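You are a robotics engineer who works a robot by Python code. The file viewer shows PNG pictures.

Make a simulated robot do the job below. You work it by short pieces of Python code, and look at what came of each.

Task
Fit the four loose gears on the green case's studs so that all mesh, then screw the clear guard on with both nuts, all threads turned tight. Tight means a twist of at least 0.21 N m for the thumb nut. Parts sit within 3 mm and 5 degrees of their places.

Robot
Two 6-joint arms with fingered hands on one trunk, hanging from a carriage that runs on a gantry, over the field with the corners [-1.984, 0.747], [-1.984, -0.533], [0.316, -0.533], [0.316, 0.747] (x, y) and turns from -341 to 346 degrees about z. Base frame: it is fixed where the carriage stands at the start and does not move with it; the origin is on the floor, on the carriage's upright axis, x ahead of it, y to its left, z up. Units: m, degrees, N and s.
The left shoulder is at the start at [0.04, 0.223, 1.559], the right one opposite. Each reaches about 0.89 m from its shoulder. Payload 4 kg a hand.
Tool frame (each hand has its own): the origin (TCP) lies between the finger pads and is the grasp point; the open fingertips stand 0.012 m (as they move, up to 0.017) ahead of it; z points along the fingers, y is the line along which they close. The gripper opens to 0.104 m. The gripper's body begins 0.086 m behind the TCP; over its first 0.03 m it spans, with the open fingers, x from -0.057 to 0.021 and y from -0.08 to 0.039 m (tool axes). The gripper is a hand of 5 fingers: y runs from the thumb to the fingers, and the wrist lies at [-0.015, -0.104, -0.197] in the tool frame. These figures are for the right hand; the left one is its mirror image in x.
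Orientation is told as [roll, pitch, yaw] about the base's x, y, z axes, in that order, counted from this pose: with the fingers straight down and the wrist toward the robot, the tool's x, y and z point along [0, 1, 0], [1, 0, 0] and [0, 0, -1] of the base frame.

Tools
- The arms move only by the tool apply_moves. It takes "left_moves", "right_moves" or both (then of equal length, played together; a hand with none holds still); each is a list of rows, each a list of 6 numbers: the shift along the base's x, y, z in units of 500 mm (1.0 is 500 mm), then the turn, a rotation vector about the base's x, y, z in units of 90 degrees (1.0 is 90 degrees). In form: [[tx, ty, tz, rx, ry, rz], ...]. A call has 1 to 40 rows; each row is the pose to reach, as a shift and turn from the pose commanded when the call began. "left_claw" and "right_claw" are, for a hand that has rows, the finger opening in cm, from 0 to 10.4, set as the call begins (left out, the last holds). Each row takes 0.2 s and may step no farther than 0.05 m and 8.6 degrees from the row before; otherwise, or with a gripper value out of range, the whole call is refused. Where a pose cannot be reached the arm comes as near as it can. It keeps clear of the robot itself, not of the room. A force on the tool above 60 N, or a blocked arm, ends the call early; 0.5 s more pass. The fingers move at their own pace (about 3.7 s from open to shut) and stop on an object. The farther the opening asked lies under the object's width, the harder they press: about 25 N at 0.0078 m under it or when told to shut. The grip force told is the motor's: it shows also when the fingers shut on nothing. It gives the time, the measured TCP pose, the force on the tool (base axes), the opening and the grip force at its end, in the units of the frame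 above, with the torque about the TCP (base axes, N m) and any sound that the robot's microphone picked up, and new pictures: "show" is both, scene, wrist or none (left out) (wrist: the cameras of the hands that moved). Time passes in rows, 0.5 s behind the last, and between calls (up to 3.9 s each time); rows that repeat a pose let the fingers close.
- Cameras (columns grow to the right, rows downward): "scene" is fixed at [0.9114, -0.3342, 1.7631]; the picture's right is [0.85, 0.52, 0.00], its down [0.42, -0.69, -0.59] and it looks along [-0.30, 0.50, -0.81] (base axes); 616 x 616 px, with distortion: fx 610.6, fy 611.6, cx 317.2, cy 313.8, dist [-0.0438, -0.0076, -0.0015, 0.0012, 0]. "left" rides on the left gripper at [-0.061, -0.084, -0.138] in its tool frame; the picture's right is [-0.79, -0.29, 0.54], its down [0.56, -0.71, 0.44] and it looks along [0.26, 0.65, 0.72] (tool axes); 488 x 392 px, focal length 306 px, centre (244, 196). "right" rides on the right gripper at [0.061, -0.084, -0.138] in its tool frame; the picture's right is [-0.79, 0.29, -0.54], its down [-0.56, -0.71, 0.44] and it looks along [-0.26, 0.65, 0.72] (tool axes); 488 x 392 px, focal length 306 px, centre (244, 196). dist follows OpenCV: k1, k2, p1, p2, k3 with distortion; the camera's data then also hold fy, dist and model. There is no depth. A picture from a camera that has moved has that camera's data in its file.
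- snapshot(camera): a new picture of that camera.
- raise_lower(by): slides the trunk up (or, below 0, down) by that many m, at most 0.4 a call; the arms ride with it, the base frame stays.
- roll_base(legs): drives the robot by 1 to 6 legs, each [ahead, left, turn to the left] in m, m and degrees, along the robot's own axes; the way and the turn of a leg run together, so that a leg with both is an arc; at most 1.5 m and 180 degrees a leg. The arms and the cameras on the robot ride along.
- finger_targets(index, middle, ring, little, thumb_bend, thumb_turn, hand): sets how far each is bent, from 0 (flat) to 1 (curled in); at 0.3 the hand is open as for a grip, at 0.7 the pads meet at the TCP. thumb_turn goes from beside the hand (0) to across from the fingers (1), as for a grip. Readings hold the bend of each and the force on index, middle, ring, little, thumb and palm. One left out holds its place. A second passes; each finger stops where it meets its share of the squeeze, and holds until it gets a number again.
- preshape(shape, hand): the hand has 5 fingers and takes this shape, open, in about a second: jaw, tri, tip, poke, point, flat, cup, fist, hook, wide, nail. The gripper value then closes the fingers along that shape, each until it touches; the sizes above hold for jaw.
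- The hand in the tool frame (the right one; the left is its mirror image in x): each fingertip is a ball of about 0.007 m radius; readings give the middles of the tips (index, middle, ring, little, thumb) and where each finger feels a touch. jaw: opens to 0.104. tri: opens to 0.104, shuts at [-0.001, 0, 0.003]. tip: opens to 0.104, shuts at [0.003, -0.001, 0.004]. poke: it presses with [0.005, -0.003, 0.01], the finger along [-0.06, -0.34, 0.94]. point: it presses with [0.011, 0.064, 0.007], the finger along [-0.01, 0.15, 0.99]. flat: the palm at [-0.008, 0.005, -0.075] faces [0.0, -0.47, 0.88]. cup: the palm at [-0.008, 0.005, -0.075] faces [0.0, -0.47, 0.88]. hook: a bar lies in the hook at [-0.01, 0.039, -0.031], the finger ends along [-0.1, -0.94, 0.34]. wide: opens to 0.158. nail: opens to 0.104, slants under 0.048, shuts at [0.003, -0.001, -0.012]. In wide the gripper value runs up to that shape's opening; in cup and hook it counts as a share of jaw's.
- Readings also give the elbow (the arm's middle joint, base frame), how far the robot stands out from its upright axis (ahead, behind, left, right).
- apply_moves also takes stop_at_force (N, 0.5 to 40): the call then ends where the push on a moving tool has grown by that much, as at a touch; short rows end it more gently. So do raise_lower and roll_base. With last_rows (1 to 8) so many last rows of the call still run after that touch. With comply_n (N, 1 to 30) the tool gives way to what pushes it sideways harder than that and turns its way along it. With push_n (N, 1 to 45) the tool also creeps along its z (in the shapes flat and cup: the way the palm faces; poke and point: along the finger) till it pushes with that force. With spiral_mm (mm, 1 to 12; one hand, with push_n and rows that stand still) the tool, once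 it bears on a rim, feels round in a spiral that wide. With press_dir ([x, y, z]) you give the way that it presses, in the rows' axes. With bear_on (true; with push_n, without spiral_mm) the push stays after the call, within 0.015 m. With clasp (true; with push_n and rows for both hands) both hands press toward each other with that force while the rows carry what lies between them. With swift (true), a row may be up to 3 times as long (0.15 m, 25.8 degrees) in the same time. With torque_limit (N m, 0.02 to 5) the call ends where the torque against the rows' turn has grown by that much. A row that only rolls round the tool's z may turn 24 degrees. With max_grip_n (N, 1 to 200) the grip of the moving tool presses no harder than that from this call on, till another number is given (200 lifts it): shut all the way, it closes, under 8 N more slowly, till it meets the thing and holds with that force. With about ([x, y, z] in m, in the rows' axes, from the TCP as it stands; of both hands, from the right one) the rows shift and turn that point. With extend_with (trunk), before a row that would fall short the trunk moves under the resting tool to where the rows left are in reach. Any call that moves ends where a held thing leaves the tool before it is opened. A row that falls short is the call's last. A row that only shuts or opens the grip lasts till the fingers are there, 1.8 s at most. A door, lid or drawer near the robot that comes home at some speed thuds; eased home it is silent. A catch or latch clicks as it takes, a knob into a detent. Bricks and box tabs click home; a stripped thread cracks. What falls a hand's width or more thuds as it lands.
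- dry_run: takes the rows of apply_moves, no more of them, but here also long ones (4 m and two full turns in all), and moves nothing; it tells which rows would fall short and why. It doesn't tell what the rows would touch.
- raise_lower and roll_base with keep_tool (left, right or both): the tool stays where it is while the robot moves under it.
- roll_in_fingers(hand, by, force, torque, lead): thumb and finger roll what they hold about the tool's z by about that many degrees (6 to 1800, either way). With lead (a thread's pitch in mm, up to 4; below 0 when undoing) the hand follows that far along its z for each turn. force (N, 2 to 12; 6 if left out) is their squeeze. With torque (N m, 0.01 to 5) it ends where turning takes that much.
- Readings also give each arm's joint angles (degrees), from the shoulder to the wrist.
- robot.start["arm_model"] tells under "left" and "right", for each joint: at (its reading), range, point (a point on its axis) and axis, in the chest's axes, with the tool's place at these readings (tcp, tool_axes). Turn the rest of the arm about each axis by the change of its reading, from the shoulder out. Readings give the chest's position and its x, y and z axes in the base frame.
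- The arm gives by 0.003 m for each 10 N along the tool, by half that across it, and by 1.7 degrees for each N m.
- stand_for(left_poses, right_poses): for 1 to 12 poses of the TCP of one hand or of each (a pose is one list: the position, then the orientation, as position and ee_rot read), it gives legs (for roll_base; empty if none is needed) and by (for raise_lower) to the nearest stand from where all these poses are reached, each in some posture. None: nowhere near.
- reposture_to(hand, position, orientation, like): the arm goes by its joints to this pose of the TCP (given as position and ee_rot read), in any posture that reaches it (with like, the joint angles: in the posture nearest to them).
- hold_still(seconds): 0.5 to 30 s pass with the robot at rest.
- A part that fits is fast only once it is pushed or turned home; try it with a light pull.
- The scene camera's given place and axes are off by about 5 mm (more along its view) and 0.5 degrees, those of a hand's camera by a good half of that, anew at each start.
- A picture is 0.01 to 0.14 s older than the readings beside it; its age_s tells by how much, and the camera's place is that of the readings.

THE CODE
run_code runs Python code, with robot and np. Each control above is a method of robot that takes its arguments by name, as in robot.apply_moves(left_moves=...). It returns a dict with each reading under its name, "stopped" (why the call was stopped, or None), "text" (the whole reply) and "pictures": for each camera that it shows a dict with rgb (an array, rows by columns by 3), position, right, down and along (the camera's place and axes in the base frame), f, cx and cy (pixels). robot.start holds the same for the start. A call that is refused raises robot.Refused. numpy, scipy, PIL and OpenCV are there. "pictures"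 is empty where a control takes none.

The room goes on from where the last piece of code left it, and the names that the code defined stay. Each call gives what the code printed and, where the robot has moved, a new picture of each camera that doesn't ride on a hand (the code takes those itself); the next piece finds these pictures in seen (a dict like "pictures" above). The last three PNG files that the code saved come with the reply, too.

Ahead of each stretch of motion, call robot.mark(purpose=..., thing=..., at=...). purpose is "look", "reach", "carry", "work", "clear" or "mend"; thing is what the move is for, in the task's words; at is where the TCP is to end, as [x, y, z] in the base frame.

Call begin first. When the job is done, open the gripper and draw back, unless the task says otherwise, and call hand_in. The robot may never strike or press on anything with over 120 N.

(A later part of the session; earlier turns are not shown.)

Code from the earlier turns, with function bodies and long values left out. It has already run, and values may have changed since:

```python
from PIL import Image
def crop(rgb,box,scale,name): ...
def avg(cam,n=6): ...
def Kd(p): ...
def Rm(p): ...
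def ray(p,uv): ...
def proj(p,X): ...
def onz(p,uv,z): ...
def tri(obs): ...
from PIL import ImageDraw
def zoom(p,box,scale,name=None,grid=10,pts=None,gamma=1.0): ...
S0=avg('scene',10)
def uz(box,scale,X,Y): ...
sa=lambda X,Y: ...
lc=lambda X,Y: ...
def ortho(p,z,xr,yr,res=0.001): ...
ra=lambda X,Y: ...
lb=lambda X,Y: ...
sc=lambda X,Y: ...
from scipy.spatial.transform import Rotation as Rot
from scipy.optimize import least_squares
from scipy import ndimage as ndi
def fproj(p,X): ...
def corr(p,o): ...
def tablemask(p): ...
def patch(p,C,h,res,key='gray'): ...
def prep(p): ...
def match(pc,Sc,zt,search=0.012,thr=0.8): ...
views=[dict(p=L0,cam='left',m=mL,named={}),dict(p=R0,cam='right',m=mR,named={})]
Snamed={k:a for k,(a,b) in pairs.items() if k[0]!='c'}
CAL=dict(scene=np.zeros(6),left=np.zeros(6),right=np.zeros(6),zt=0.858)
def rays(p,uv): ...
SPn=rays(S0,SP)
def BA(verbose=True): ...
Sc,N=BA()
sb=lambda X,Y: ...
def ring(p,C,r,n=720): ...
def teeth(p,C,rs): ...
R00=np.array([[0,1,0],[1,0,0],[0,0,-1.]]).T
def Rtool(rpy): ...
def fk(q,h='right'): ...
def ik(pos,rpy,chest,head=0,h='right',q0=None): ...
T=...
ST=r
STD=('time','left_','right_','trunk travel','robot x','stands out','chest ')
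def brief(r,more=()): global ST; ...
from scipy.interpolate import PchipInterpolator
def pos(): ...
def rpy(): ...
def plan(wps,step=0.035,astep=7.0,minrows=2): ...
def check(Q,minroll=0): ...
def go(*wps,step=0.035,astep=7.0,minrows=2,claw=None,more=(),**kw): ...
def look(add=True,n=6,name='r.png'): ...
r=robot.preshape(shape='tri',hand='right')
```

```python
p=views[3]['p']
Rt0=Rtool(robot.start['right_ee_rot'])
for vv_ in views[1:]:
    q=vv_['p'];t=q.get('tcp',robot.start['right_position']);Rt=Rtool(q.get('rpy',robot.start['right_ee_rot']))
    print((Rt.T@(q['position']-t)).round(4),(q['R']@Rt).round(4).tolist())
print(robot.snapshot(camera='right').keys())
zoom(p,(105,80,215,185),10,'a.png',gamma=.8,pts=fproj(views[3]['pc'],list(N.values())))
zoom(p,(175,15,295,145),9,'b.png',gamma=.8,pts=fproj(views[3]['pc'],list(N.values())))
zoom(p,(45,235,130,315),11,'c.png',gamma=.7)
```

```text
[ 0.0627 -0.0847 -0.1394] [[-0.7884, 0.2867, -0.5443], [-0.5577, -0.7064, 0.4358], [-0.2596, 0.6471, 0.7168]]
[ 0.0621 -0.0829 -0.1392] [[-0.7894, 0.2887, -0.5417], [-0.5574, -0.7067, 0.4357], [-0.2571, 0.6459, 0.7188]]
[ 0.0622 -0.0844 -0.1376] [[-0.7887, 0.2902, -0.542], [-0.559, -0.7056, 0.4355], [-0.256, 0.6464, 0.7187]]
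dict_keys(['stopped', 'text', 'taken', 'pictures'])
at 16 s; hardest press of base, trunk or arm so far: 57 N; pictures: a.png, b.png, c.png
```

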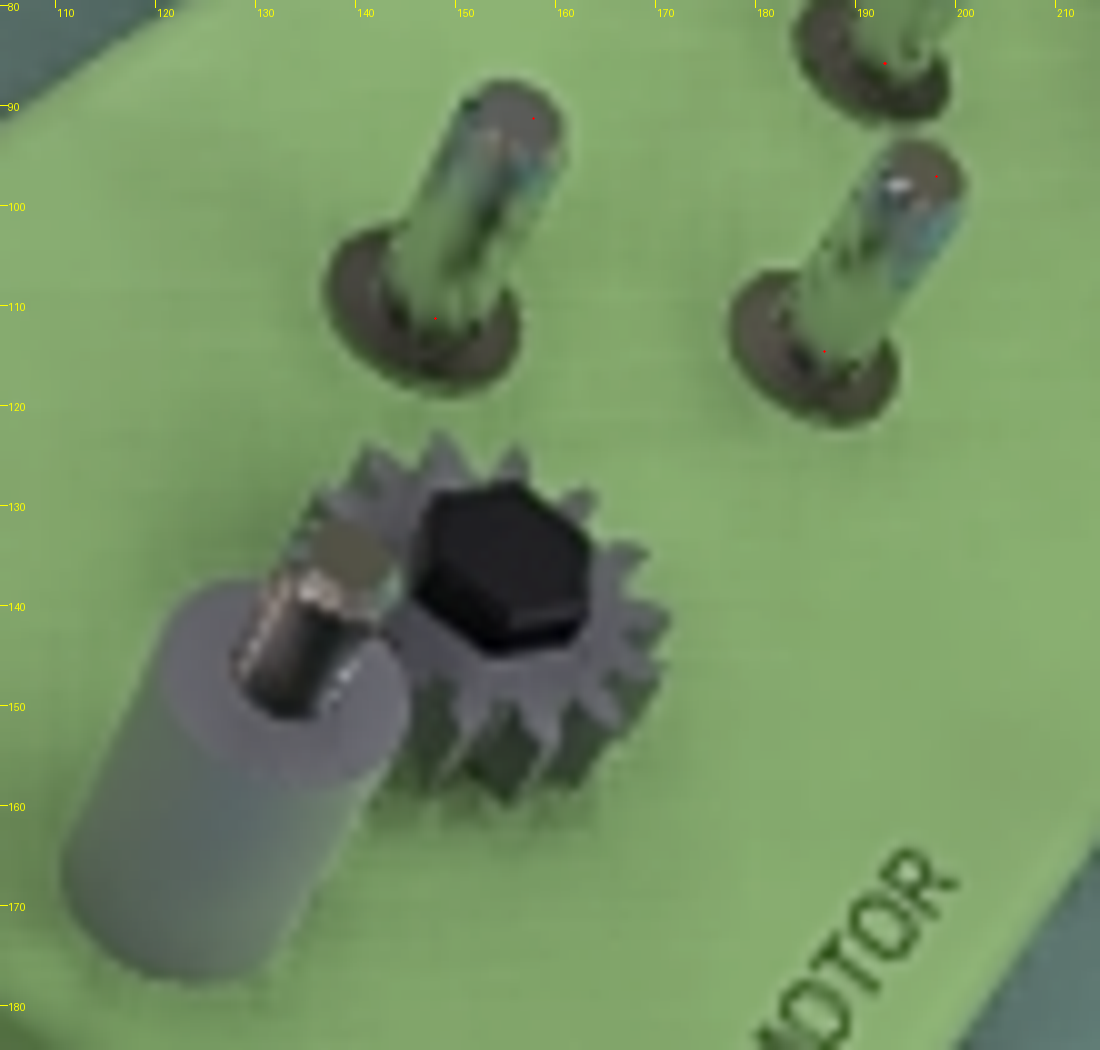

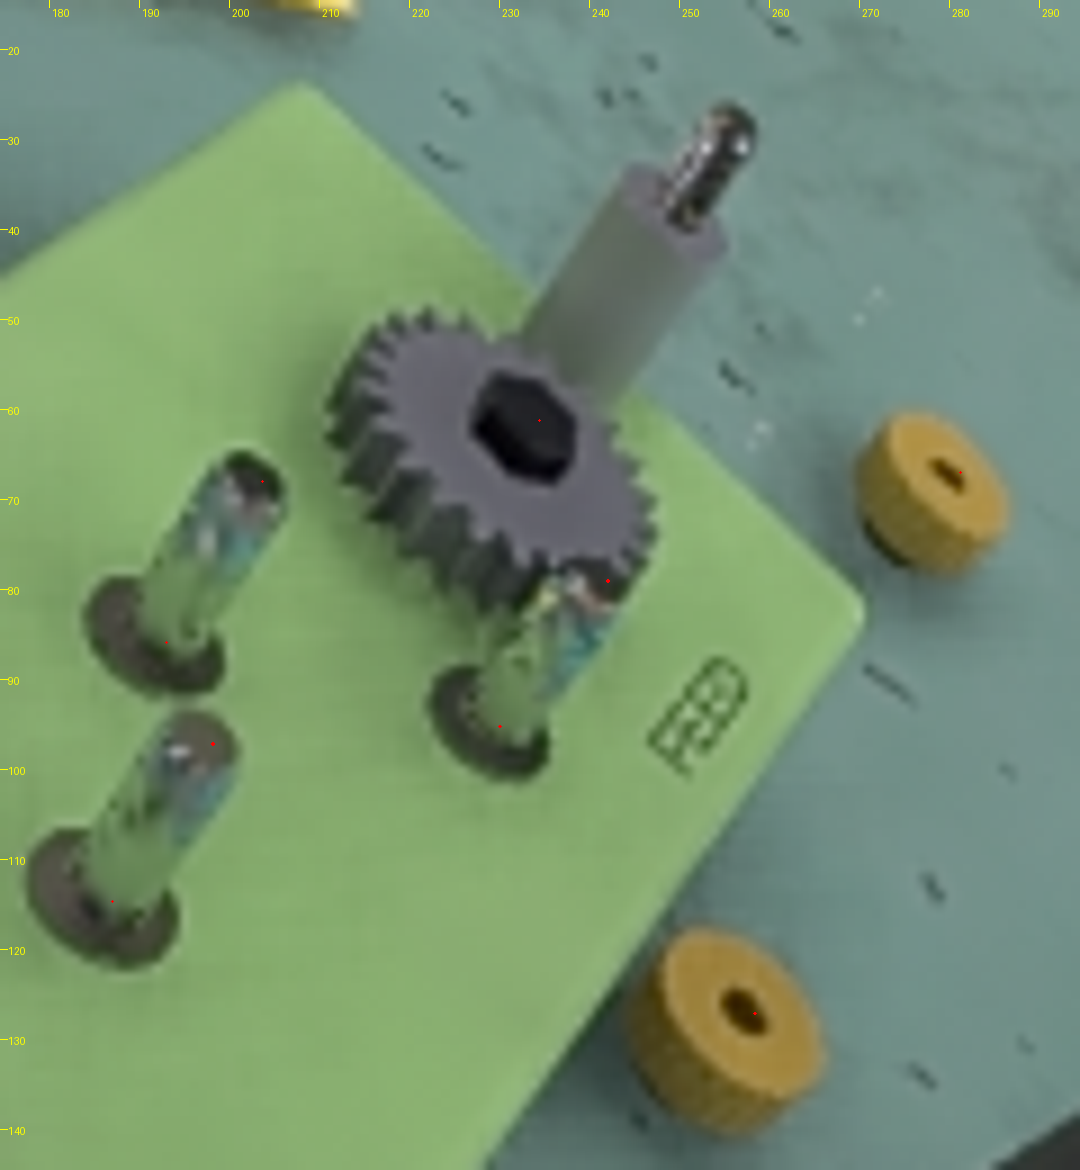

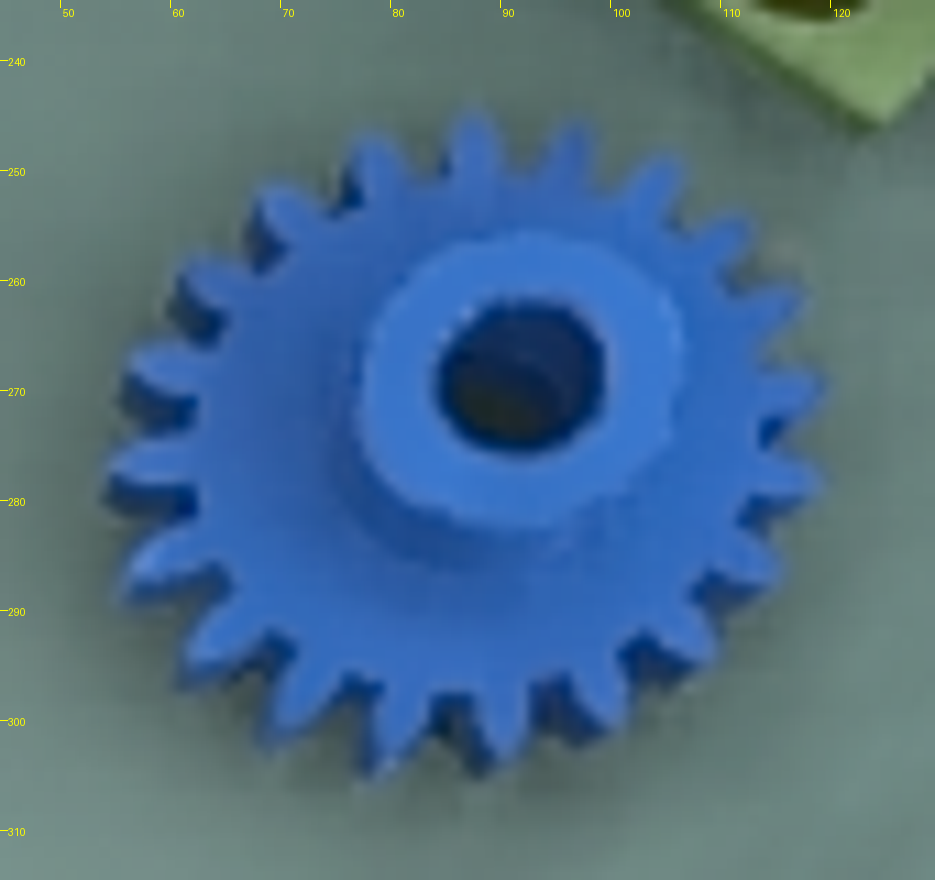

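```python
def samp(p,X):
    sh=X.shape[:-1];uv=fproj(p,X.reshape(-1,3)).astype(np.float32)
    o=np.stack([ndi.map_coordinates(p['rgbf'][...,c],[uv[:,1],uv[:,0]],order=1,mode='nearest') for c in range(3)],-1)
    return o.reshape(sh+(3,))
def fitcircle(p,C,r,w=(0,1,0),band=0.003,fixr=False,ang=None,minfrac=.4,Rp=np.eye(3)):
    # w: colour weights, rising outward
    C=np.array(C,float);a=np.radians(np.arange(0,360,4.) if ang is None else ang);D=np.c_[np.cos(a),np.sin(a),0*a]@Rp.T
    for it in range(4):
        b=band if it==0 else min(band,0.0015)
        rs=r+np.linspace(-b,b,61);I=samp(p,C+D[:,None]*rs[None,:,None])@np.array(w,float)
        g=ndi.gaussian_filter1d(I,0.0004/(rs[1]-rs[0]),axis=1,order=1,mode='nearest');k=g.argmax(1);s_=g.max(1)
        ok=(s_>minfrac*np.percentile(s_,85))&(k>0)&(k<60);E=(D*rs[k][:,None])[ok]@Rp
        f=lambda x:(np.linalg.norm(E[:,:2]-x[:2],axis=1)-(r if fixr else x[2]))*1e3
        s=least_squares(f,[0,0,r],loss='cauchy',f_scale=.2,x_scale=1e-3);C=C+Rp@np.r_[s.x[:2],0]
        if not fixr:r=s.x[2]
    return C,r,int((abs(s.fun)<.3).sum()),round(float(np.median(abs(s.fun))),2)
v=views[3];pc=v['pc']
for k in('s1b','s2b','s3b','s4b'):
    C,r_,n,e=fitcircle(pc,N[k],.009);print(k,C.round(4),round(r_,4),n,e);v['named'][k]=fproj(pc,C)[0]
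va=lambda X,Y: uz((105,80),10,X,Y)
vb=lambda X,Y: uz((175,15),9,X,Y)
vc=lambda X,Y: uz((45,235),11,X,Y)
v['named'].update(nutA=vb(743,1011),nutB=vb(948,475),feed=vb(531,423),s3top=vb(251,476),s4top=vb(599,581),s1top=va(519,116),s2top=va(922,174),p1top=va(351,556),p1sh=va(283,683),p2sh=vb(675,213),p2top=vb(735,118),blue=vc(522,376),motor=va(511,552))
Snamed.update(p1top=sa(191,122),p2top=sa(1030,553),p2sh=sa(1022,581),blue=sb(311,978),motor=sa(297,245),brass=sb(255,592),black=sb(703,565),white=sb(208,131))
views[0]['named'].update(p2top=lc(264,262),p2sh=lc(277,309))
print(fitcircle(pc,onz(pc,vc(522,376),.877),.005,(0,0,1)))
go([0.476,0.13,0.925,10],[0.462,0.154,0.902,10],claw=4.2,more=('fingertips',))
v=look()
```

```text
s1b [0.6646 0.1314 0.8973] 0.0091 44 0.25
s2b [0.6935 0.1043 0.898 ] 0.0092 39 0.29
s3b [0.7356 0.1213 0.898 ] 0.0089 44 0.1
s4b [0.7661 0.0855 0.8977] 0.0091 28 0.38
(array([0.53032726, 0.07886142, 0.877     ]), np.float64(0.005016970651994463), 90, 0.05)
t 18.0 stop: None position [0.4609, 0.1534, 0.8997]; ee_rot [-0.1, -0.3, 10.1]; ft_force [-0.2, -0.4, 0.8]; ft_torque [0.03, -0.01, 0.01]; opening 0.0428; grip_force 0.1; finger forces [0.1, 0.0, 0.0, 0.0, 0.0, 0.0]; joint angles [-21.0, 17.2, 0.0, 116.9, 17.2, -57.6, -1.9]; fingertips [[0.0085, 0.0288, 0.0035], [-0.0099, 0.0281, 0.004], [-0.026, -0.0072, -0.0548], [-0.0424, -0.0103, -0.0615], [-0.0003, -0.0293, 0.0027]]; 
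   >> right joints allow a turn about the tool's z of: [140.0, -110.0]
   >> hardest press of base, trunk or arm so far: 57 N
view 4 matches 45
at 18 s; hardest press of base, trunk or arm so far: 57 N; pictures: scene, r.png
```

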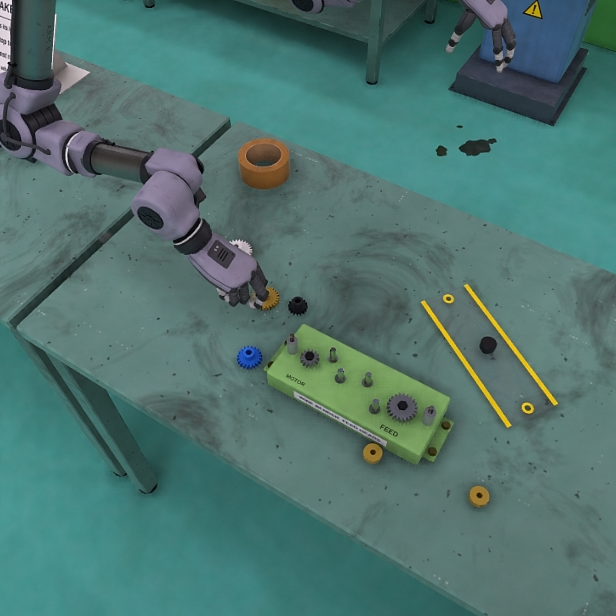

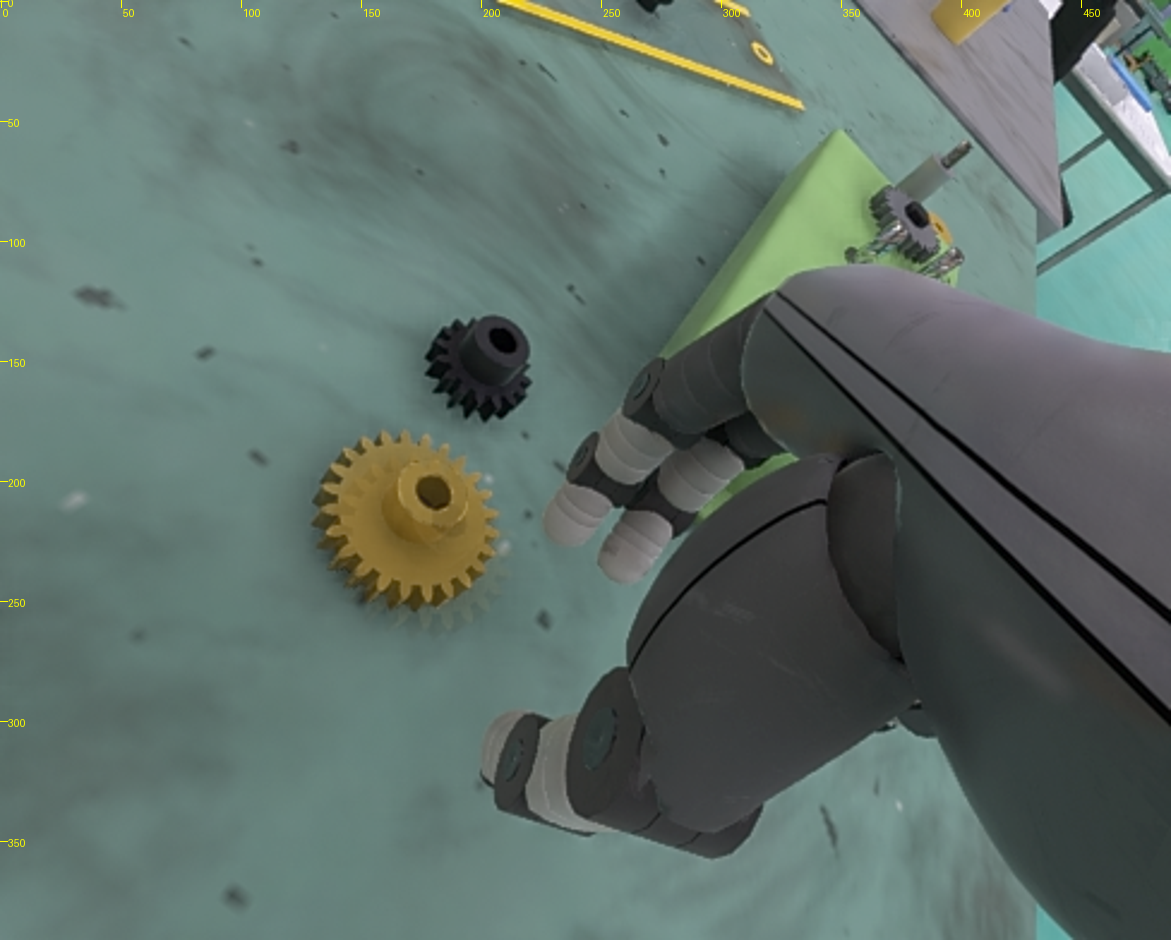

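```python
S1=prep(avg('scene',6));S1c=corr(S1,CAL['scene'])
d=np.abs(S1['rgbf']-S0['rgbf']).mean(2)
Image.fromarray(np.clip(d*5,0,255).astype(np.uint8)).resize((1232,1232)).save('a.png')
zoom(S1,(190,220,330,380),7,'b.png',gamma=.7)
v=views[4];pc=v['pc']
rz=lambda X,Y: uz((0,0),2.4,X,Y)
Cb=fitcircle(pc,onz(pc,rz(434,491),.877),.005,(1,0,0));print(Cb)
Ck=fitcircle(pc,onz(pc,rz(503,340),.877),.005,(1,1,1),band=.002);print(Ck)
v['named']['black']=fproj(pc,Ck[0])[0]
import inspect
src=None
def BA(verbose=True):
    names=sorted({k for v in views for k in v['named']}|set(Snamed))
    names=[k for k in names if sum(k in v['named'] for v in views)+(k in Snamed)>=2]
    X0=[tri([(v['p'],v['named'][k]) for v in views if k in v['named']]+([(S0,Snamed[k])] if k in Snamed else []))[0] for k in names]
    nv=len(views)
    x0=np.r_[CAL['scene'],CAL['left'],CAL['right'],CAL['zt'],np.ravel([v.get('e',np.zeros(6)) for v in views]),np.ravel(X0)]
    def f(x,rep=False):
        Sc=corr(S0,x[:6]);zt=x[18];d=SPn@Sc['R'];W=Sc['position']+d*((zt-Sc['position'][2])/d[:,2])[:,None]
        N=dict(zip(names,x[19+6*nv:].reshape(-1,3)))
        r=[x[:6]/np.r_[.004,.004,.007,[np.radians(.4)]*3],x[6:12]/np.r_[.002,.002,.003,[np.radians(.25)]*3],x[12:18]/np.r_[.002,.002,.003,[np.radians(.25)]*3]]
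        if TIPS:
            tc=corr(TOOLCAM,x[12:18]);et=fproj(tc,np.array([t[0] for t in TIPS]))-np.array([t[1] for t in TIPS]);r.append(et.ravel()/1.2)
            if rep and verbose:print('tips',et.round(1).tolist())
        for k in names:
            if k in Snamed:r.append((fproj(Sc,N[k])[0]-Snamed[k])/.4)
        for j,v in enumerate(views):
            e=x[19+6*j:25+6*j];r.append(e/np.r_[[.0006]*3,[np.radians(.12)]*3])
            pc=corr(corr(v['p'],x[6:12] if v['cam']=='left' else x[12:18]),e)
            ids=list(v['m'])
            if ids:
                dist=np.linalg.norm(W[ids]-pc['position'],axis=1);sg=np.hypot(.25,.0003*306/dist)
                rr=(fproj(pc,W[ids])-np.array([v['m'][i] for i in ids]))/sg[:,None]
                n_=np.linalg.norm(rr,axis=1,keepdims=True)+1e-9
                r.append((rr*np.sqrt(4*np.log1p(n_**2/4))/n_).ravel())
            ee={}
            for k in v['named']:
                if k in N: ee[k]=fproj(pc,N[k])[0]-v['named'][k]; r.append(ee[k]/.5)
            if rep:
                v['pc']=pc;v['e']=e
                if verbose and j>=nv-5:print(j,v['cam'],len(ids),'med',np.median(n_).round(2) if ids else None,'pose',(e[:3]*1000).round(1),np.degrees(e[3:]).round(2),{k:round(float(np.linalg.norm(q)),1) for k,q in ee.items() if np.linalg.norm(q)>.5})
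        if rep:return Sc,N
        return np.concatenate(r)
    s=least_squares(f,x0,x_scale=1e-3,max_nfev=25,ftol=1e-5)
    x=s.x;CAL.update(scene=x[:6],left=x[6:12],right=x[12:18],zt=x[18])
    Sc,N=f(x,True);cov=np.sqrt(np.diag(np.linalg.inv(s.jac.T@s.jac)))
    if verbose:
        for i,k in enumerate(('scene','left','right')):print(k,(CAL[k][:3]*1000).round(1),np.degrees(CAL[k][3:]).round(2),'+-',(cov[6*i:6*i+3]*1000).round(1))
        print('zt',x[18].round(4),cov[18].round(4))
        print('; '.join(f'{k} {N[k].round(4)}' for k in names))
    return Sc,N
def toolcam():
    ps=[];Rs=[]
    for vv_ in views[1:]:
        q=vv_['p'];t=q.get('tcp',robot.start['right_position']);Rt=Rtool(q.get('rpy',robot.start['right_ee_rot']))
        ps.append(Rt.T@(q['position']-t));Rs.append(q['R']@Rt)
    u,_,vt=np.linalg.svd(np.mean(Rs,0));R=u@vt
    print(np.mean(ps,0).round(4),np.std(ps,0).round(4))
    return dict(position=np.clip(np.mean(ps,0),[.0605,-.0845,-.1385],[.0615,-.0835,-.1375]),R=R,right=R[0],down=R[1],along=R[2],f=306.3,cx=244.,cy=196.)
TOOLCAM=toolcam();TIPS=[]
Sc,N=BA()
tc=corr(TOOLCAM,CAL['right'])
zoom(v['p'],(185,180,300,345),7,'c.png',gamma=.7,pts=fproj(tc,v['p']['tips'][[0,1,4]]))
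```

```text
(array([0.47867974, 0.1984698 , 0.877     ]), np.float64(0.004868738784208598), 87, 0.05)
(array([0.53844285, 0.21428551, 0.877     ]), np.float64(0.004898365971666793), 80, 0.1)
[ 0.0622 -0.0838 -0.1384] [0.0004 0.0008 0.0008]
0 left 176 med 0.57 pose [ 0.   0.1 -0.1] [ 0.04  0.02 -0.03] {}
1 right 26 med 0.21 pose [ 0.2 -0.   0.6] [-0.07 -0.02 -0.02] {}
2 right 31 med 0.22 pose [-0.6 -0.4  0. ] [-0.01 -0.1   0.02] {}
3 right 60 med 0.4 pose [ 0.   0.8 -0.5] [ 0.01  0.12 -0.05] {}
4 right 45 med 0.49 pose [ 0.3 -0.5 -0.1] [0.04 0.02 0.05] {}
scene [ 1.2  3.5 -1.7] [-0.37  0.31 -0.09] +- [1.9 1.9 2.5]
left [ 0.3  1.3 -1.4] [ 0.17  0.09 -0.12] +- [1.5 1.4 1.9]
right [ 0.3 -0.8 -0.2] [-0.11  0.11  0.05] +- [1.4 1.3 1.9]
zt 0.8507 0.002
black [0.5436 0.2143 0.8733]; blue [0.5308 0.0775 0.8733]; feed [0.8061 0.1051 0.9108]; g1 [0.773  0.3752 0.8558]; g2 [0.9791 0.2363 0.856 ]; motor [0.6357 0.1066 0.9113]; nutA [0.7977 0.0306 0.8675]; nutB [0.9669 0.0525 0.8676]; p1top [0.6007 0.1089 0.9407]; p2sh [0.8488 0.1093 0.9251]; p2top [0.8484 0.1095 0.9406]; s1b [0.6661 0.1302 0.8953]; s1top [0.6658 0.1302 0.9224]; s2b [0.6957 0.1031 0.8958]; s2top [0.6955 0.1035 0.9222]; s3b [0.7371 0.1198 0.8964]; s3top [0.7369 0.12   0.9225]; s4b [0.7694 0.084  0.8956]; s4top [0.7692 0.0841 0.9226]
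at 18 s; hardest press of base, trunk or arm so far: 57 N; pictures: a.png, b.png, c.png
```

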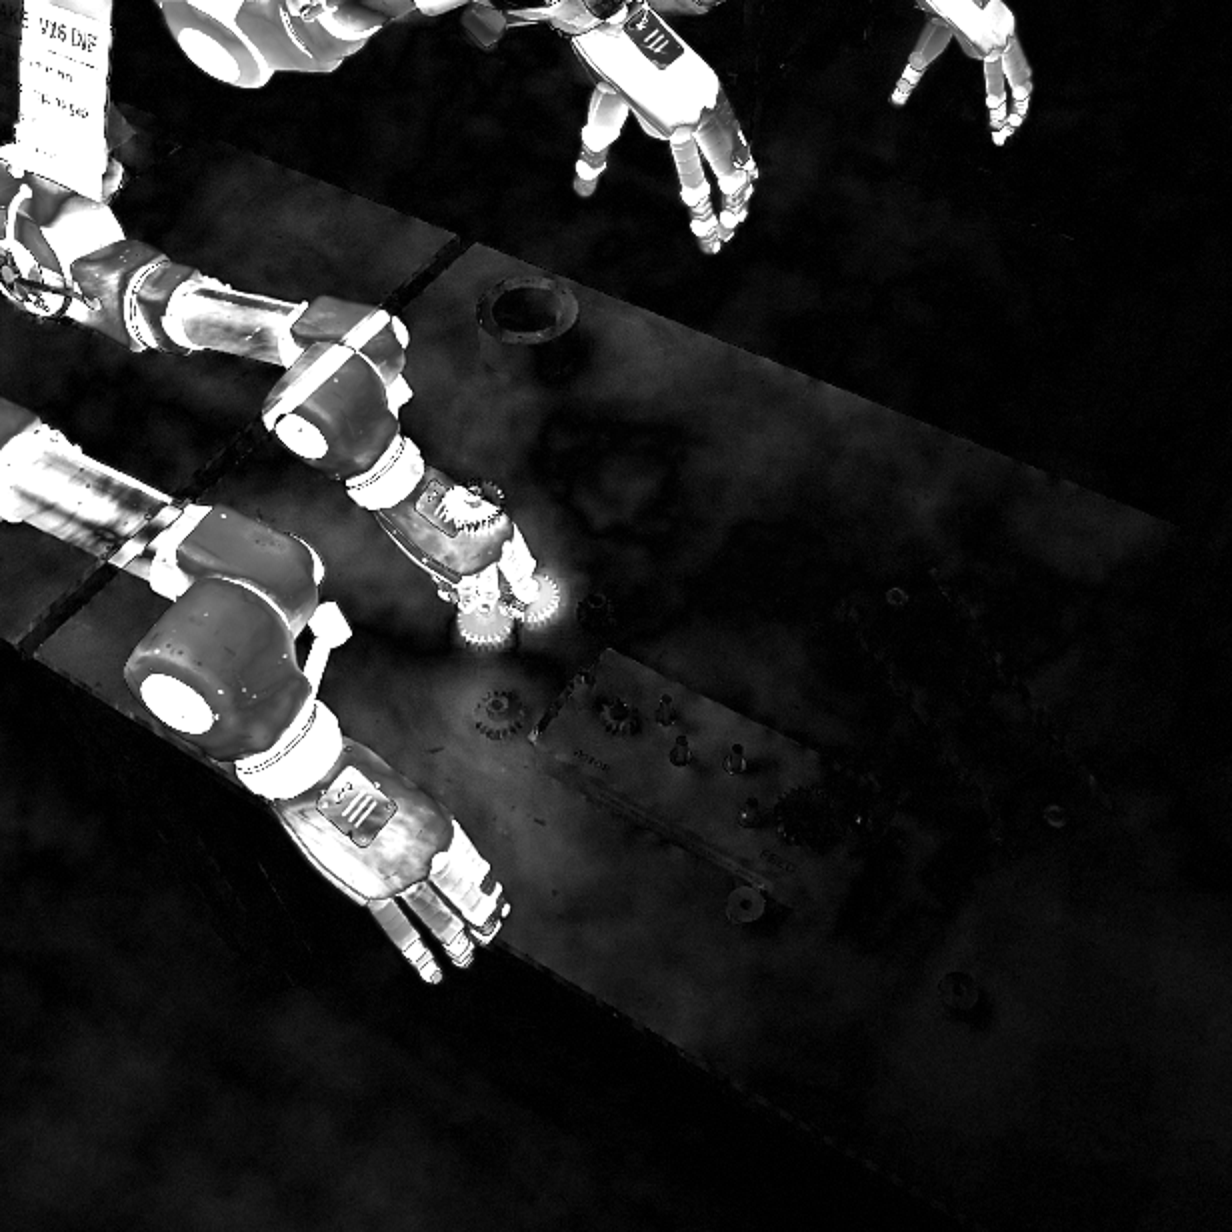

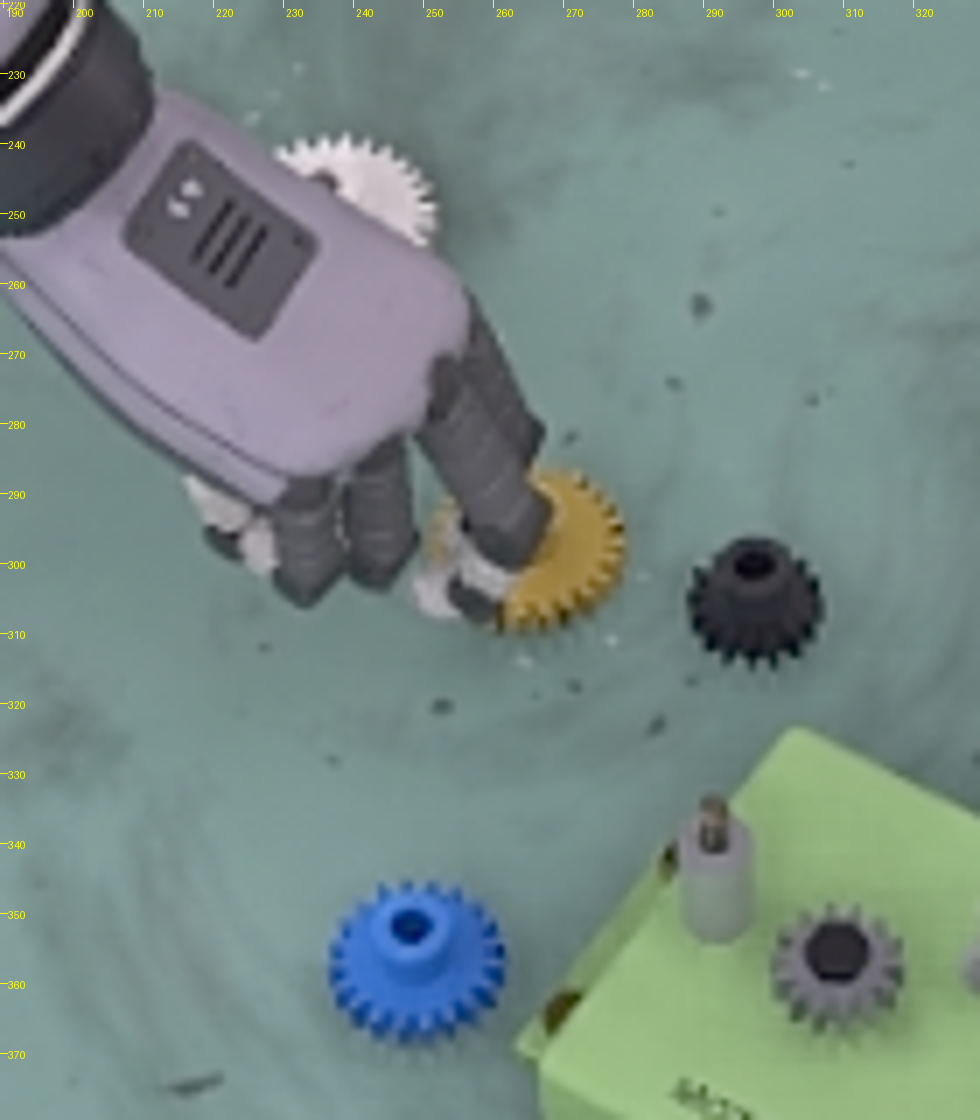

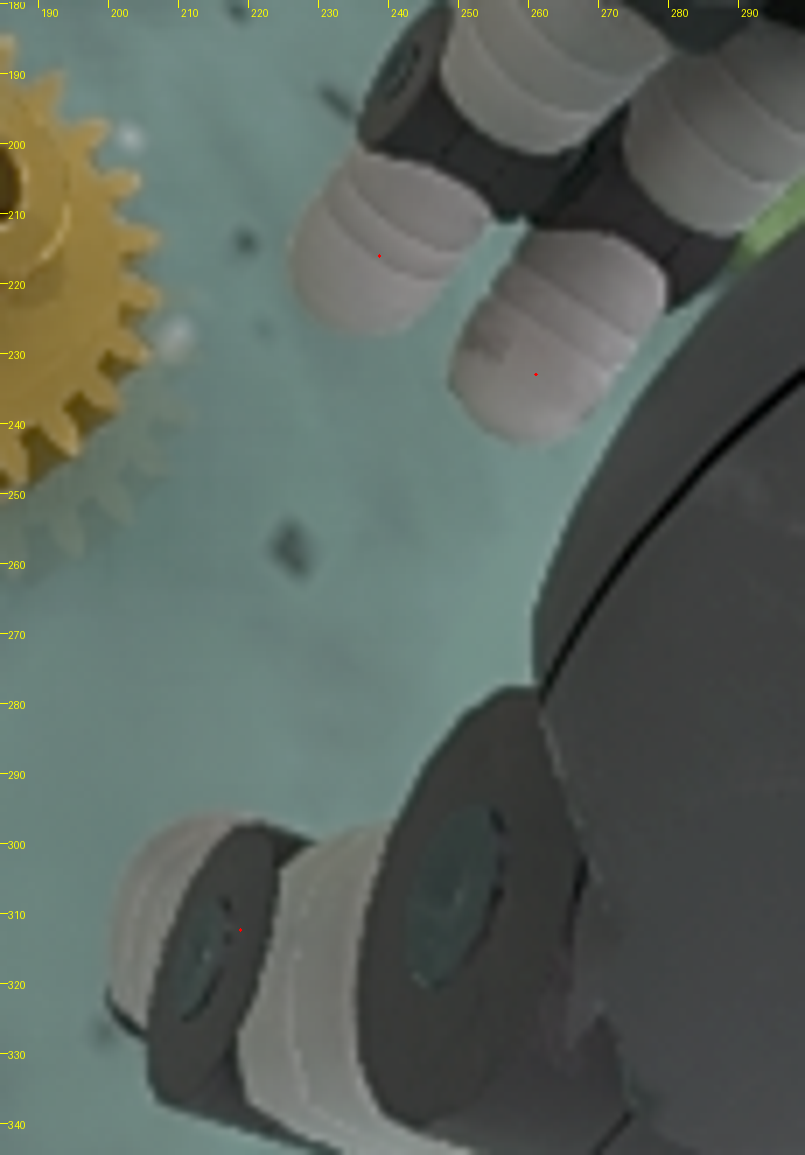

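```python
TIPS=[([0.0081,0.0278,0.0037],(237.2,215.7)),([-0.0101,0.0279,0.0036],(260.3,231.5))]
Snamed.pop('brass',None)
from scipy.optimize import minimize
def outline(n):
    prof=[(n-2.4,1.55),(n-1.2,1.5),(n,1.3),(n+1,.92),(n+2,.45)]
    P=[];Nn=[]
    for k in range(n):
        a=2*np.pi*k/n;R=np.array([[np.cos(a),-np.sin(a)],[np.sin(a),np.cos(a)]])
        for s_ in(-1,1):
            for (r1,w1),(r2,w2) in zip(prof,prof[1:]):
                nn=np.array([w1-w2,s_*(r2-r1)]);P.append(R@[(r1+r2)/2,s_*(w1+w2)/2]);Nn.append(R@nn/np.linalg.norm(nn))
        P.append(R@[n+2,0]);Nn.append(R@[1,0])
        for b in(.85,1.15):
            u=np.array([np.cos(a+b*np.pi/n),np.sin(a+b*np.pi/n)]);P.append(u*(n-2.4));Nn.append(u)
    return np.array(P)*1e-3,np.array(Nn)
def gearpts(n,C,ph,off=0):
    P,Nn=OUT[n];a=np.radians(ph);R=np.array([[np.cos(a),-np.sin(a)],[np.sin(a),np.cos(a)]])
    return np.c_[(P+off*Nn)@R.T,np.zeros(len(P))]+C
OUT={n:outline(n) for n in(14,16,20,22,24,28)}
def fitgear(p,n,C,fitz=False,fixc=False,rng=.0015,colang=None):
    C=np.array(C,float);a=np.radians(np.arange(0,360,5) if colang is None else colang)
    col=np.median(samp(p,C+np.c_[np.cos(a),np.sin(a),0*a]*(n-3.8)*1e-3),0)
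    def sc_(x):
        Cc=C+np.r_[x[1:3]*(not fixc),x[3]*fitz]*1e-3
        di=np.linalg.norm(samp(p,gearpts(n,Cc,x[0],-.0005))-col,axis=1);do=np.linalg.norm(samp(p,gearpts(n,Cc,x[0],.0005))-col,axis=1)
        s_=0.35*np.linalg.norm(col)
        return -(np.tanh(do/s_)-np.tanh(di/s_)).mean()
    g=[0] if fixc else np.arange(-rng*1e3,rng*1e3+.01,.75)
    x=min(([ph,dx,dy,0] for ph in np.arange(0,360/n,360/n/10) for dx in g for dy in g),key=lambda x:sc_(np.array(x)))
    x=np.array(x,float);s=minimize(sc_,x,method='Nelder-Mead',options=dict(initial_simplex=np.r_[[x],x+np.diag([1,.4,.4,.8])],xatol=.02,fatol=1e-5))
    x=s.x;return C+np.r_[x[1:3]*(not fixc),x[3]*fitz]*1e-3,x[0]%(360/n),round(-s.fun,3)
def showg(p,C,half,gs=(),name=None,px=600,gamma=.6,marks=()):
    res=2*half/px;o=ortho(p,C[2],(C[0]-half,C[0]+half),(C[1]-half,C[1]+half),res)[:px,:px]
    im=Image.fromarray((255*(o/255)**gamma).astype(np.uint8));d=ImageDraw.Draw(im)
    L=[gearpts(n,Cc,ph) for n,Cc,ph in gs]+([np.array(marks)] if len(marks) else [])
    for Pn in L:
        o_=p['position'];Pn=o_+(Pn-o_)*((C[2]-o_[2])/(Pn[:,2]-o_[2]))[:,None]
        for q in Pn:
            X=(q[0]-C[0]+half)/res;Y=(C[1]+half-q[1])/res;d.ellipse([X-1,Y-1,X+1,Y+1],fill=(255,0,0))
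    if name:im.save(name)
    return im
def tile(ims,name,cols=2):
    w,h=ims[0].size;T_=Image.new('RGB',(w*cols,h*(-(-len(ims)//cols))))
    for i,m in enumerate(ims):T_.paste(m,(w*(i%cols),h*(i//cols)))
    T_.save(name)
Sc,N=BA()
pc=views[4]['pc'];p3=views[3]['pc'];zh=N['blue'][2]
Cb=fitcircle(pc,onz(pc,rz(434,491),zh),.005,(1,0,0));print(Cb);Cb=Cb[0]
print('hub',fitcircle(p3,N['blue'],.0095,(0,-1,0),band=.002))
ims=[];PH={}
for nm,p_,n,C,fz in(('brass',pc,24,Cb-[0,0,.013],1),('black',pc,16,N['black']-[0,0,.013],0),('blue',p3,20,N['blue']-[0,0,.013],1),('motor',p3,14,np.r_[N['motor'][:2],.906],0),('feed',p3,22,np.r_[N['feed'][:2],.906],0),('white',Sc,28,onz(Sc,Snamed['white'],zh)-[0,0,.013],0)):
    Cg,ph,s_=fitgear(p_,n,C,rng=.0023);PH[nm]=ph
    o=p_['position'];d=Cg-o;t=((C-o)[:2]@d[:2])/(d[:2]@d[:2])
    print(nm,C.round(4),Cg.round(4),round(ph,1),s_,'on axis',(o+t*d).round(4));ims.append(showg(p_,Cg,.034,[(n,Cg,ph)],px=450))
tile(ims,'a.png',3)
```

```text
tips [[0.2, 0.4], [0.1, 0.0]]
0 left 176 med 0.56 pose [ 0.1  0.1 -0.1] [ 0.04  0.02 -0.02] {}
1 right 26 med 0.21 pose [ 0.3 -0.1  0.7] [-0.06 -0.02 -0.02] {}
2 right 31 med 0.22 pose [-0.6 -0.4  0. ] [-0.   -0.1   0.02] {}
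3 right 60 med 0.4 pose [ 0.   0.8 -0.5] [ 0.01  0.12 -0.04] {}
4 right 45 med 0.49 pose [ 0.3 -0.6 -0.2] [0.05 0.02 0.05] {}
scene [ 0.   3.9 -2.1] [-0.37  0.32 -0.07] +- [1.4 1.8 2.2]
left [ 1.  1. -2.] [ 0.18  0.1  -0.11] +- [1.2 0.9 1.7]
right [ 1.   0.1 -0.5] [-0.12  0.12  0.07] +- [0.5 0.6 1.8]
zt 0.8509 0.0017
black [0.5431 0.2132 0.8735]; blue [0.5303 0.0765 0.8736]; feed [0.8055 0.104  0.911 ]; g1 [0.7726 0.374  0.856 ]; g2 [0.9785 0.235  0.8562]; motor [0.6351 0.1055 0.9115]; nutA [0.797  0.0294 0.8677]; nutB [0.9662 0.0513 0.8678]; p1top [0.6001 0.1078 0.9409]; p2sh [0.8482 0.1081 0.9253]; p2top [0.8479 0.1084 0.9408]; s1b [0.6655 0.1291 0.8955]; s1top [0.6653 0.1291 0.9226]; s2b [0.6952 0.102  0.896 ]; s2top [0.6949 0.1023 0.9224]; s3b [0.7366 0.1187 0.8966]; s3top [0.7363 0.1189 0.9227]; s4b [0.7688 0.0829 0.8958]; s4top [0.7686 0.083  0.9228]
(array([0.48148836, 0.19700687, 0.87355232]), np.float64(0.0049981455038799714), 87, 0.05)
hub (array([0.53029603, 0.07630091, 0.87355232]), np.float64(0.009747494241530442), 62, 0.16)
brass [0.4815 0.197  0.8606] [0.4817 0.197  0.8606] 14.9 0.423 on axis [0.4815 0.197  0.8609]
black [0.5431 0.2132 0.8605] [0.5432 0.2129 0.8605] 3.9 0.218 on axis [0.5431 0.2128 0.8606]
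blue [0.5303 0.0765 0.8606] [0.5303 0.0764 0.8606] 5.1 0.48 on axis [0.5303 0.0764 0.8607]
motor [0.6351 0.1055 0.906 ] [0.6351 0.1051 0.906 ] 1.3 0.169 on axis [0.6352 0.1051 0.9059]
feed [0.8055 0.104  0.906 ] [0.8072 0.1041 0.906 ] 12.2 0.27 on axis [0.8055 0.1039 0.907 ]
white [0.3704 0.2617 0.8606] [0.3705 0.2617 0.8606] 12.0 0.259 on axis [0.3705 0.2617 0.8605]
at 18 s; hardest press of base, trunk or arm so far: 57 N; pictures: a.png
```

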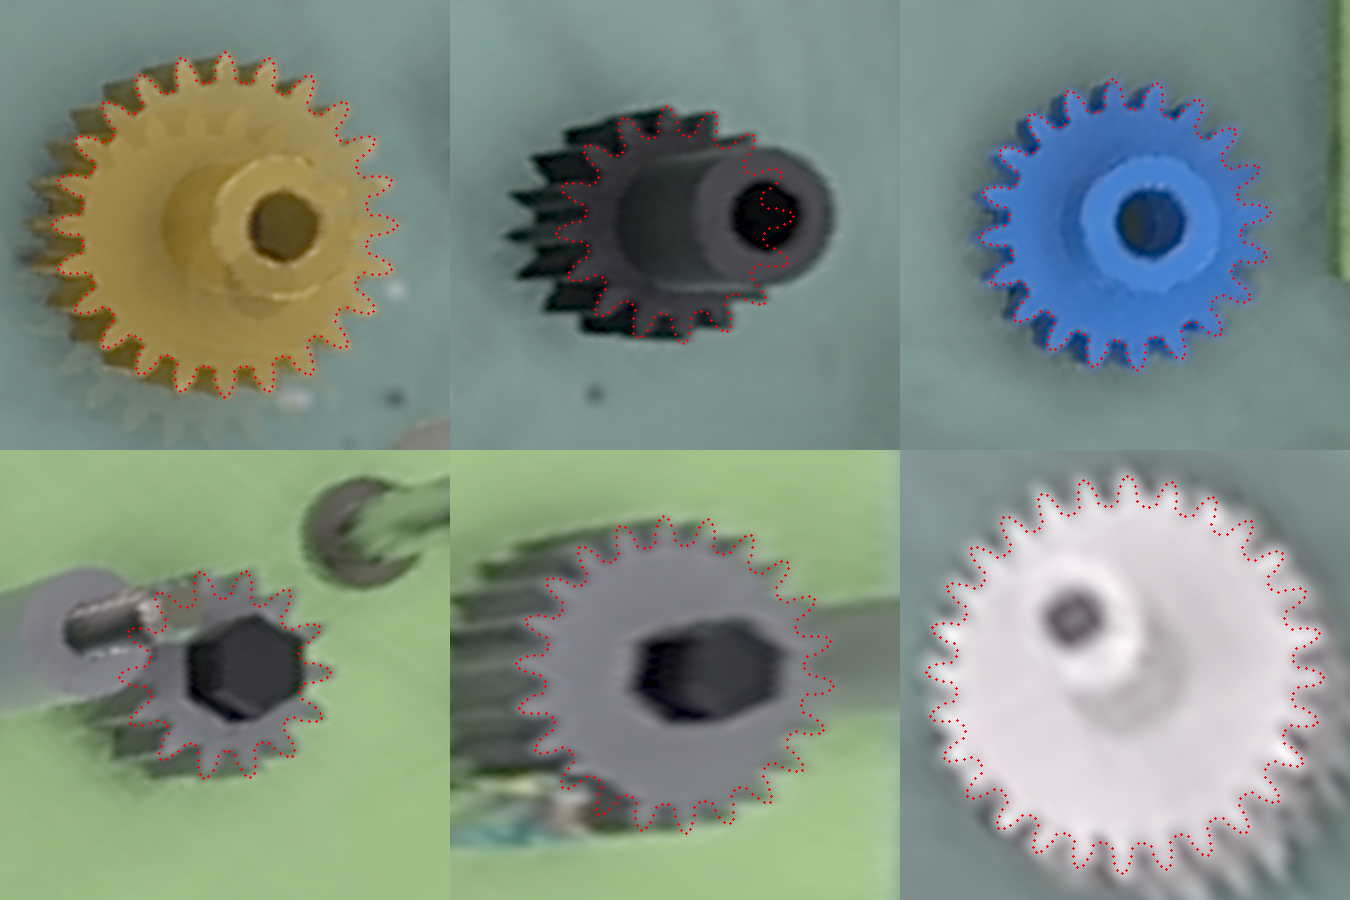

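```python
ZD=0.9065
AX={'motor':np.array([.6351,.1053]),'feed':N['feed'][:2].copy()}
for i,k in enumerate(('brass','black','white','blue')):AX[k]=(N[f's{i+1}b'][:2]+N[f's{i+1}top'][:2])/2
NT=dict(motor=14,brass=24,black=16,white=28,blue=20,feed=22)
def meshph(a,pa,b):
    d=AX[b]-AX[a];th=np.degrees(np.arctan2(d[1],d[0]))
    return (th+180-(180-NT[a]*(th-pa))/NT[b])%(360/NT[b])
ph=PH['motor'];chain=list(NT)
for a,b in zip(chain,chain[1:]):
    ph=meshph(a,ph,b);print(b,round(ph,1),np.linalg.norm(AX[a]-AX[b]).round(4))
def vpose(pc):
    tc=corr(TOOLCAM,CAL['right']);Rt=pc['R'].T@tc['R'];t=pc['position']-Rt@tc['position']
    return t,Rot.from_matrix(Rt@R00.T).as_euler('xyz',degrees=True)
def usevis(v):
    t,a=vpose(v['pc']);print('visual tcp',t.round(4),a.round(2),'read',v['p']['tcp'],v['p']['rpy'])
    ST['right_position']=t;ST['right_ee_rot']=a
usevis(views[4])
HUB=np.array([-.0015,.001,0])
g=np.r_[Cb[:2],0.8727]-Rtool([0,0,15])@HUB
robot.mark(purpose='reach',thing='brass gear',at=g.tolist())
go([g[0],g[1],.893,15],[g[0],g[1],.879,15],claw=3.2,step=.016)
go([*g,15],step=.003,stop_at_force=3,more=('fingertips',))
v=look()
```

```text
brass 7.1 0.0385
black 7.6 0.04
white 10.8 0.0446
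blue 4.6 0.0483
feed 11.8 0.0424
visual tcp [0.4619 0.154  0.8993] [-1.000e-02 -2.900e-01  1.009e+01] read [0.4609 0.1534 0.8997] [-0.1 -0.3 10.1]
t 19.6 stop: None position [0.4795, 0.1989, 0.8812]; ee_rot [0.2, 0.2, 15.2]; ft_force [-0.3, -0.5, 0.4]; ft_torque [-0.02, -0.03, 0.03]; opening 0.0325; grip_force 0.1; finger forces [0.0, 0.0, 0.1, 0.0, 0.1, 0.0]; joint angles [-15.7, 7.5, 0.0, 112.6, 15.4, -60.7, -13.1]; 
   >> right joints allow a turn about the tool's z of: [60.0, -100.0]
   >> hardest press of base, trunk or arm so far: 57 N
t 20.8 stop: None position [0.4789, 0.1963, 0.8729]; ee_rot [-0.3, 0.0, 15.2]; ft_force [-1.0, -0.1, 0.0]; ft_torque [0.01, 0.02, 0.0]; opening 0.0326; grip_force 0.0; finger forces [0.0, 0.0, 0.0, 0.1, 0.0, 0.1]; joint angles [-15.8, 7.3, 0.0, 111.0, 15.0, -58.8, -13.8]; fingertips [[0.0081, 0.0237, 0.004], [-0.0101, 0.023, 0.0043], [-0.0259, -0.0077, -0.0549], [-0.0419, -0.0089, -0.0622], [0.0001, -0.024, 0.0036]]; 
   >> right joints allow a turn about the tool's z of: [70.0, -100.0]
   >> hardest press of base, trunk or arm so far: 57 N
view 5 matches 52
at 21 s; hardest press of base, trunk or arm so far: 57 N; pictures: scene, r.png
```

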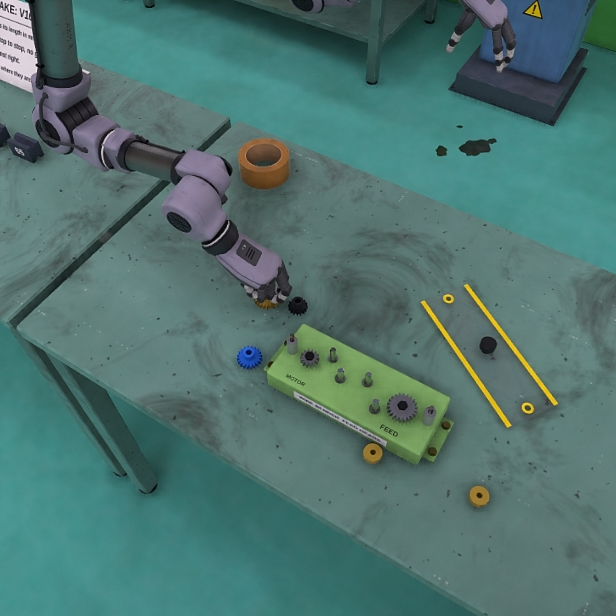

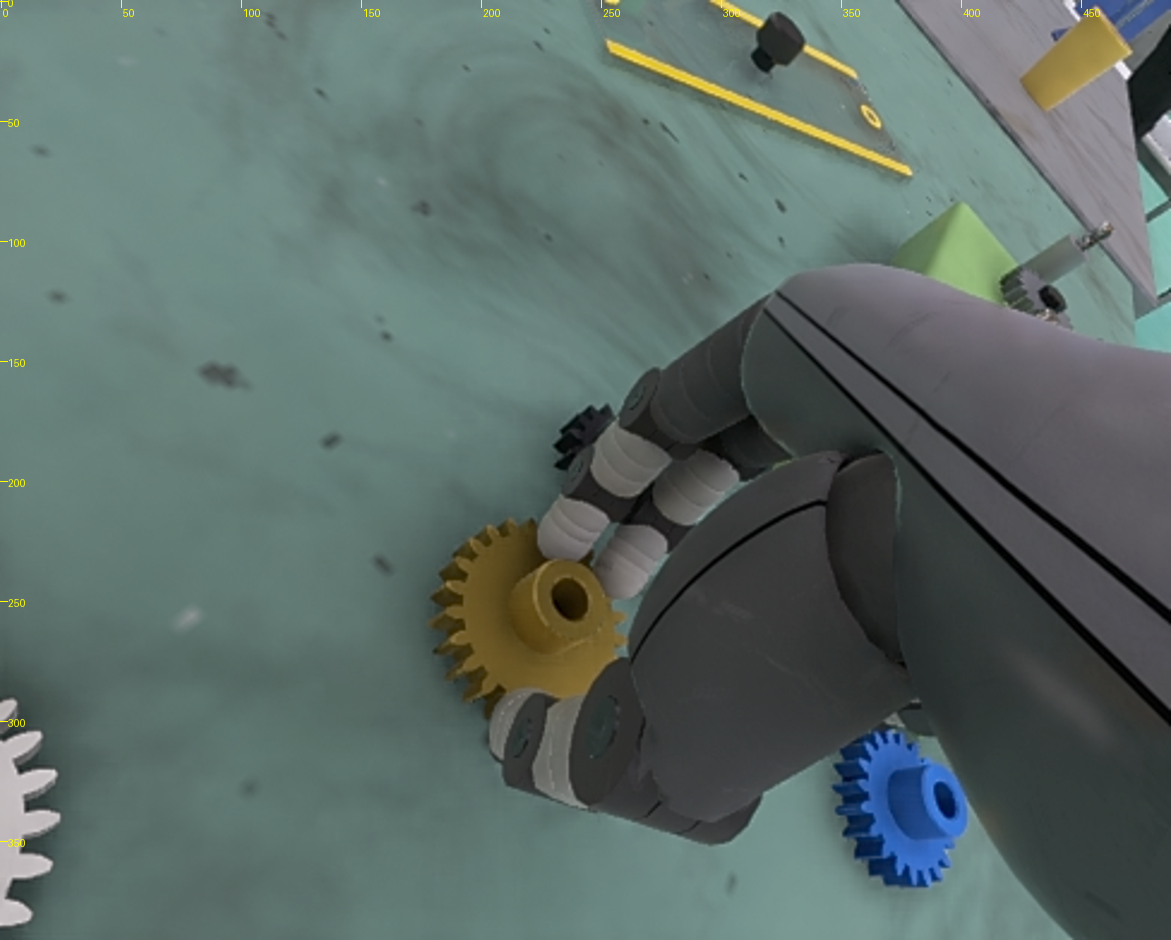

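```python
def locate(v):
    ids=list(v['m']);d=SPn@Sc['R'];W=(Sc['position']+d*((CAL['zt']-Sc['position'][2])/d[:,2])[:,None])[ids];U=np.array([v['m'][i] for i in ids])
    p0=corr(v['p'],CAL['right'])
    def f(e):
        pc=corr(p0,e);r=[e/np.r_[[.0008]*3,[np.radians(.15)]*3]]
        if ids:
            sg=np.hypot(.25,.0003*306/np.linalg.norm(W-pc['position'],axis=1));rr=(fproj(pc,W)-U)/sg[:,None];n_=np.linalg.norm(rr,axis=1,keepdims=True)+1e-9
            r.append((rr*np.sqrt(4*np.log1p(n_**2/4))/n_).ravel())
        for k in v['named']:
            if k in N:r.append((fproj(pc,N[k])[0]-v['named'][k])/.4)
        return np.concatenate(r)
    s=least_squares(f,np.zeros(6),x_scale=1e-3);v['e']=s.x;v['pc']=corr(p0,s.x);usevis(v);return v['pc']
pc=locate(views[5])
views[5]['named']['blue']=fproj(pc,fitcircle(pc,N['blue'],.005,(0,0,1),band=.002)[0])[0]
def grip(claw,n=1,**kw):
    r=robot.apply_moves(right_moves=[[0]*6]*n,right_claw=claw,**kw);brief(r,('fingertips',));return r
grip(0,max_grip_n=15)
v=look(add=False);pc=locate(v)
```

```text
visual tcp [0.4803 0.1979 0.8724] [-0.26  0.02 15.17] read [0.4789 0.1963 0.8729] [-0.3  0.  15.2]
t 22.7 stop: None position [0.4792, 0.1967, 0.8724]; ee_rot [-0.3, 0.0, 15.2]; ft_force [-0.8, -0.7, 1.2]; ft_torque [-0.02, -0.03, -0.01]; opening 0.016; grip_force 10.0; finger forces [3.1, 2.4, 0.0, 0.0, 6.0, 0.0]; joint angles [-15.8, 7.2, 0.0, 110.8, 15.0, -58.7, -13.9]; fingertips [[0.007, 0.0189, 0.004], [-0.0102, 0.0128, 0.0033], [-0.0257, -0.0071, -0.0601], [-0.0419, -0.0091, -0.0651], [0.0, -0.0101, 0.001]]; 
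   >> left_mean force: [0.17, 0.13, -0.01]
   >> right_mean force: [-0.03, -0.24, 0.18]
   >> right joints allow a turn about the tool's z of: [70.0, -100.0]
   >> hardest press of base, trunk or arm so far: 57 N
view - matches 52
visual tcp [0.4799 0.198  0.8715] [-0.26  0.05 15.19] read [0.4792 0.1967 0.8724] [-0.3  0.  15.2]
at 23 s; hardest press of base, trunk or arm so far: 57 N; pictures: scene, r.png
```

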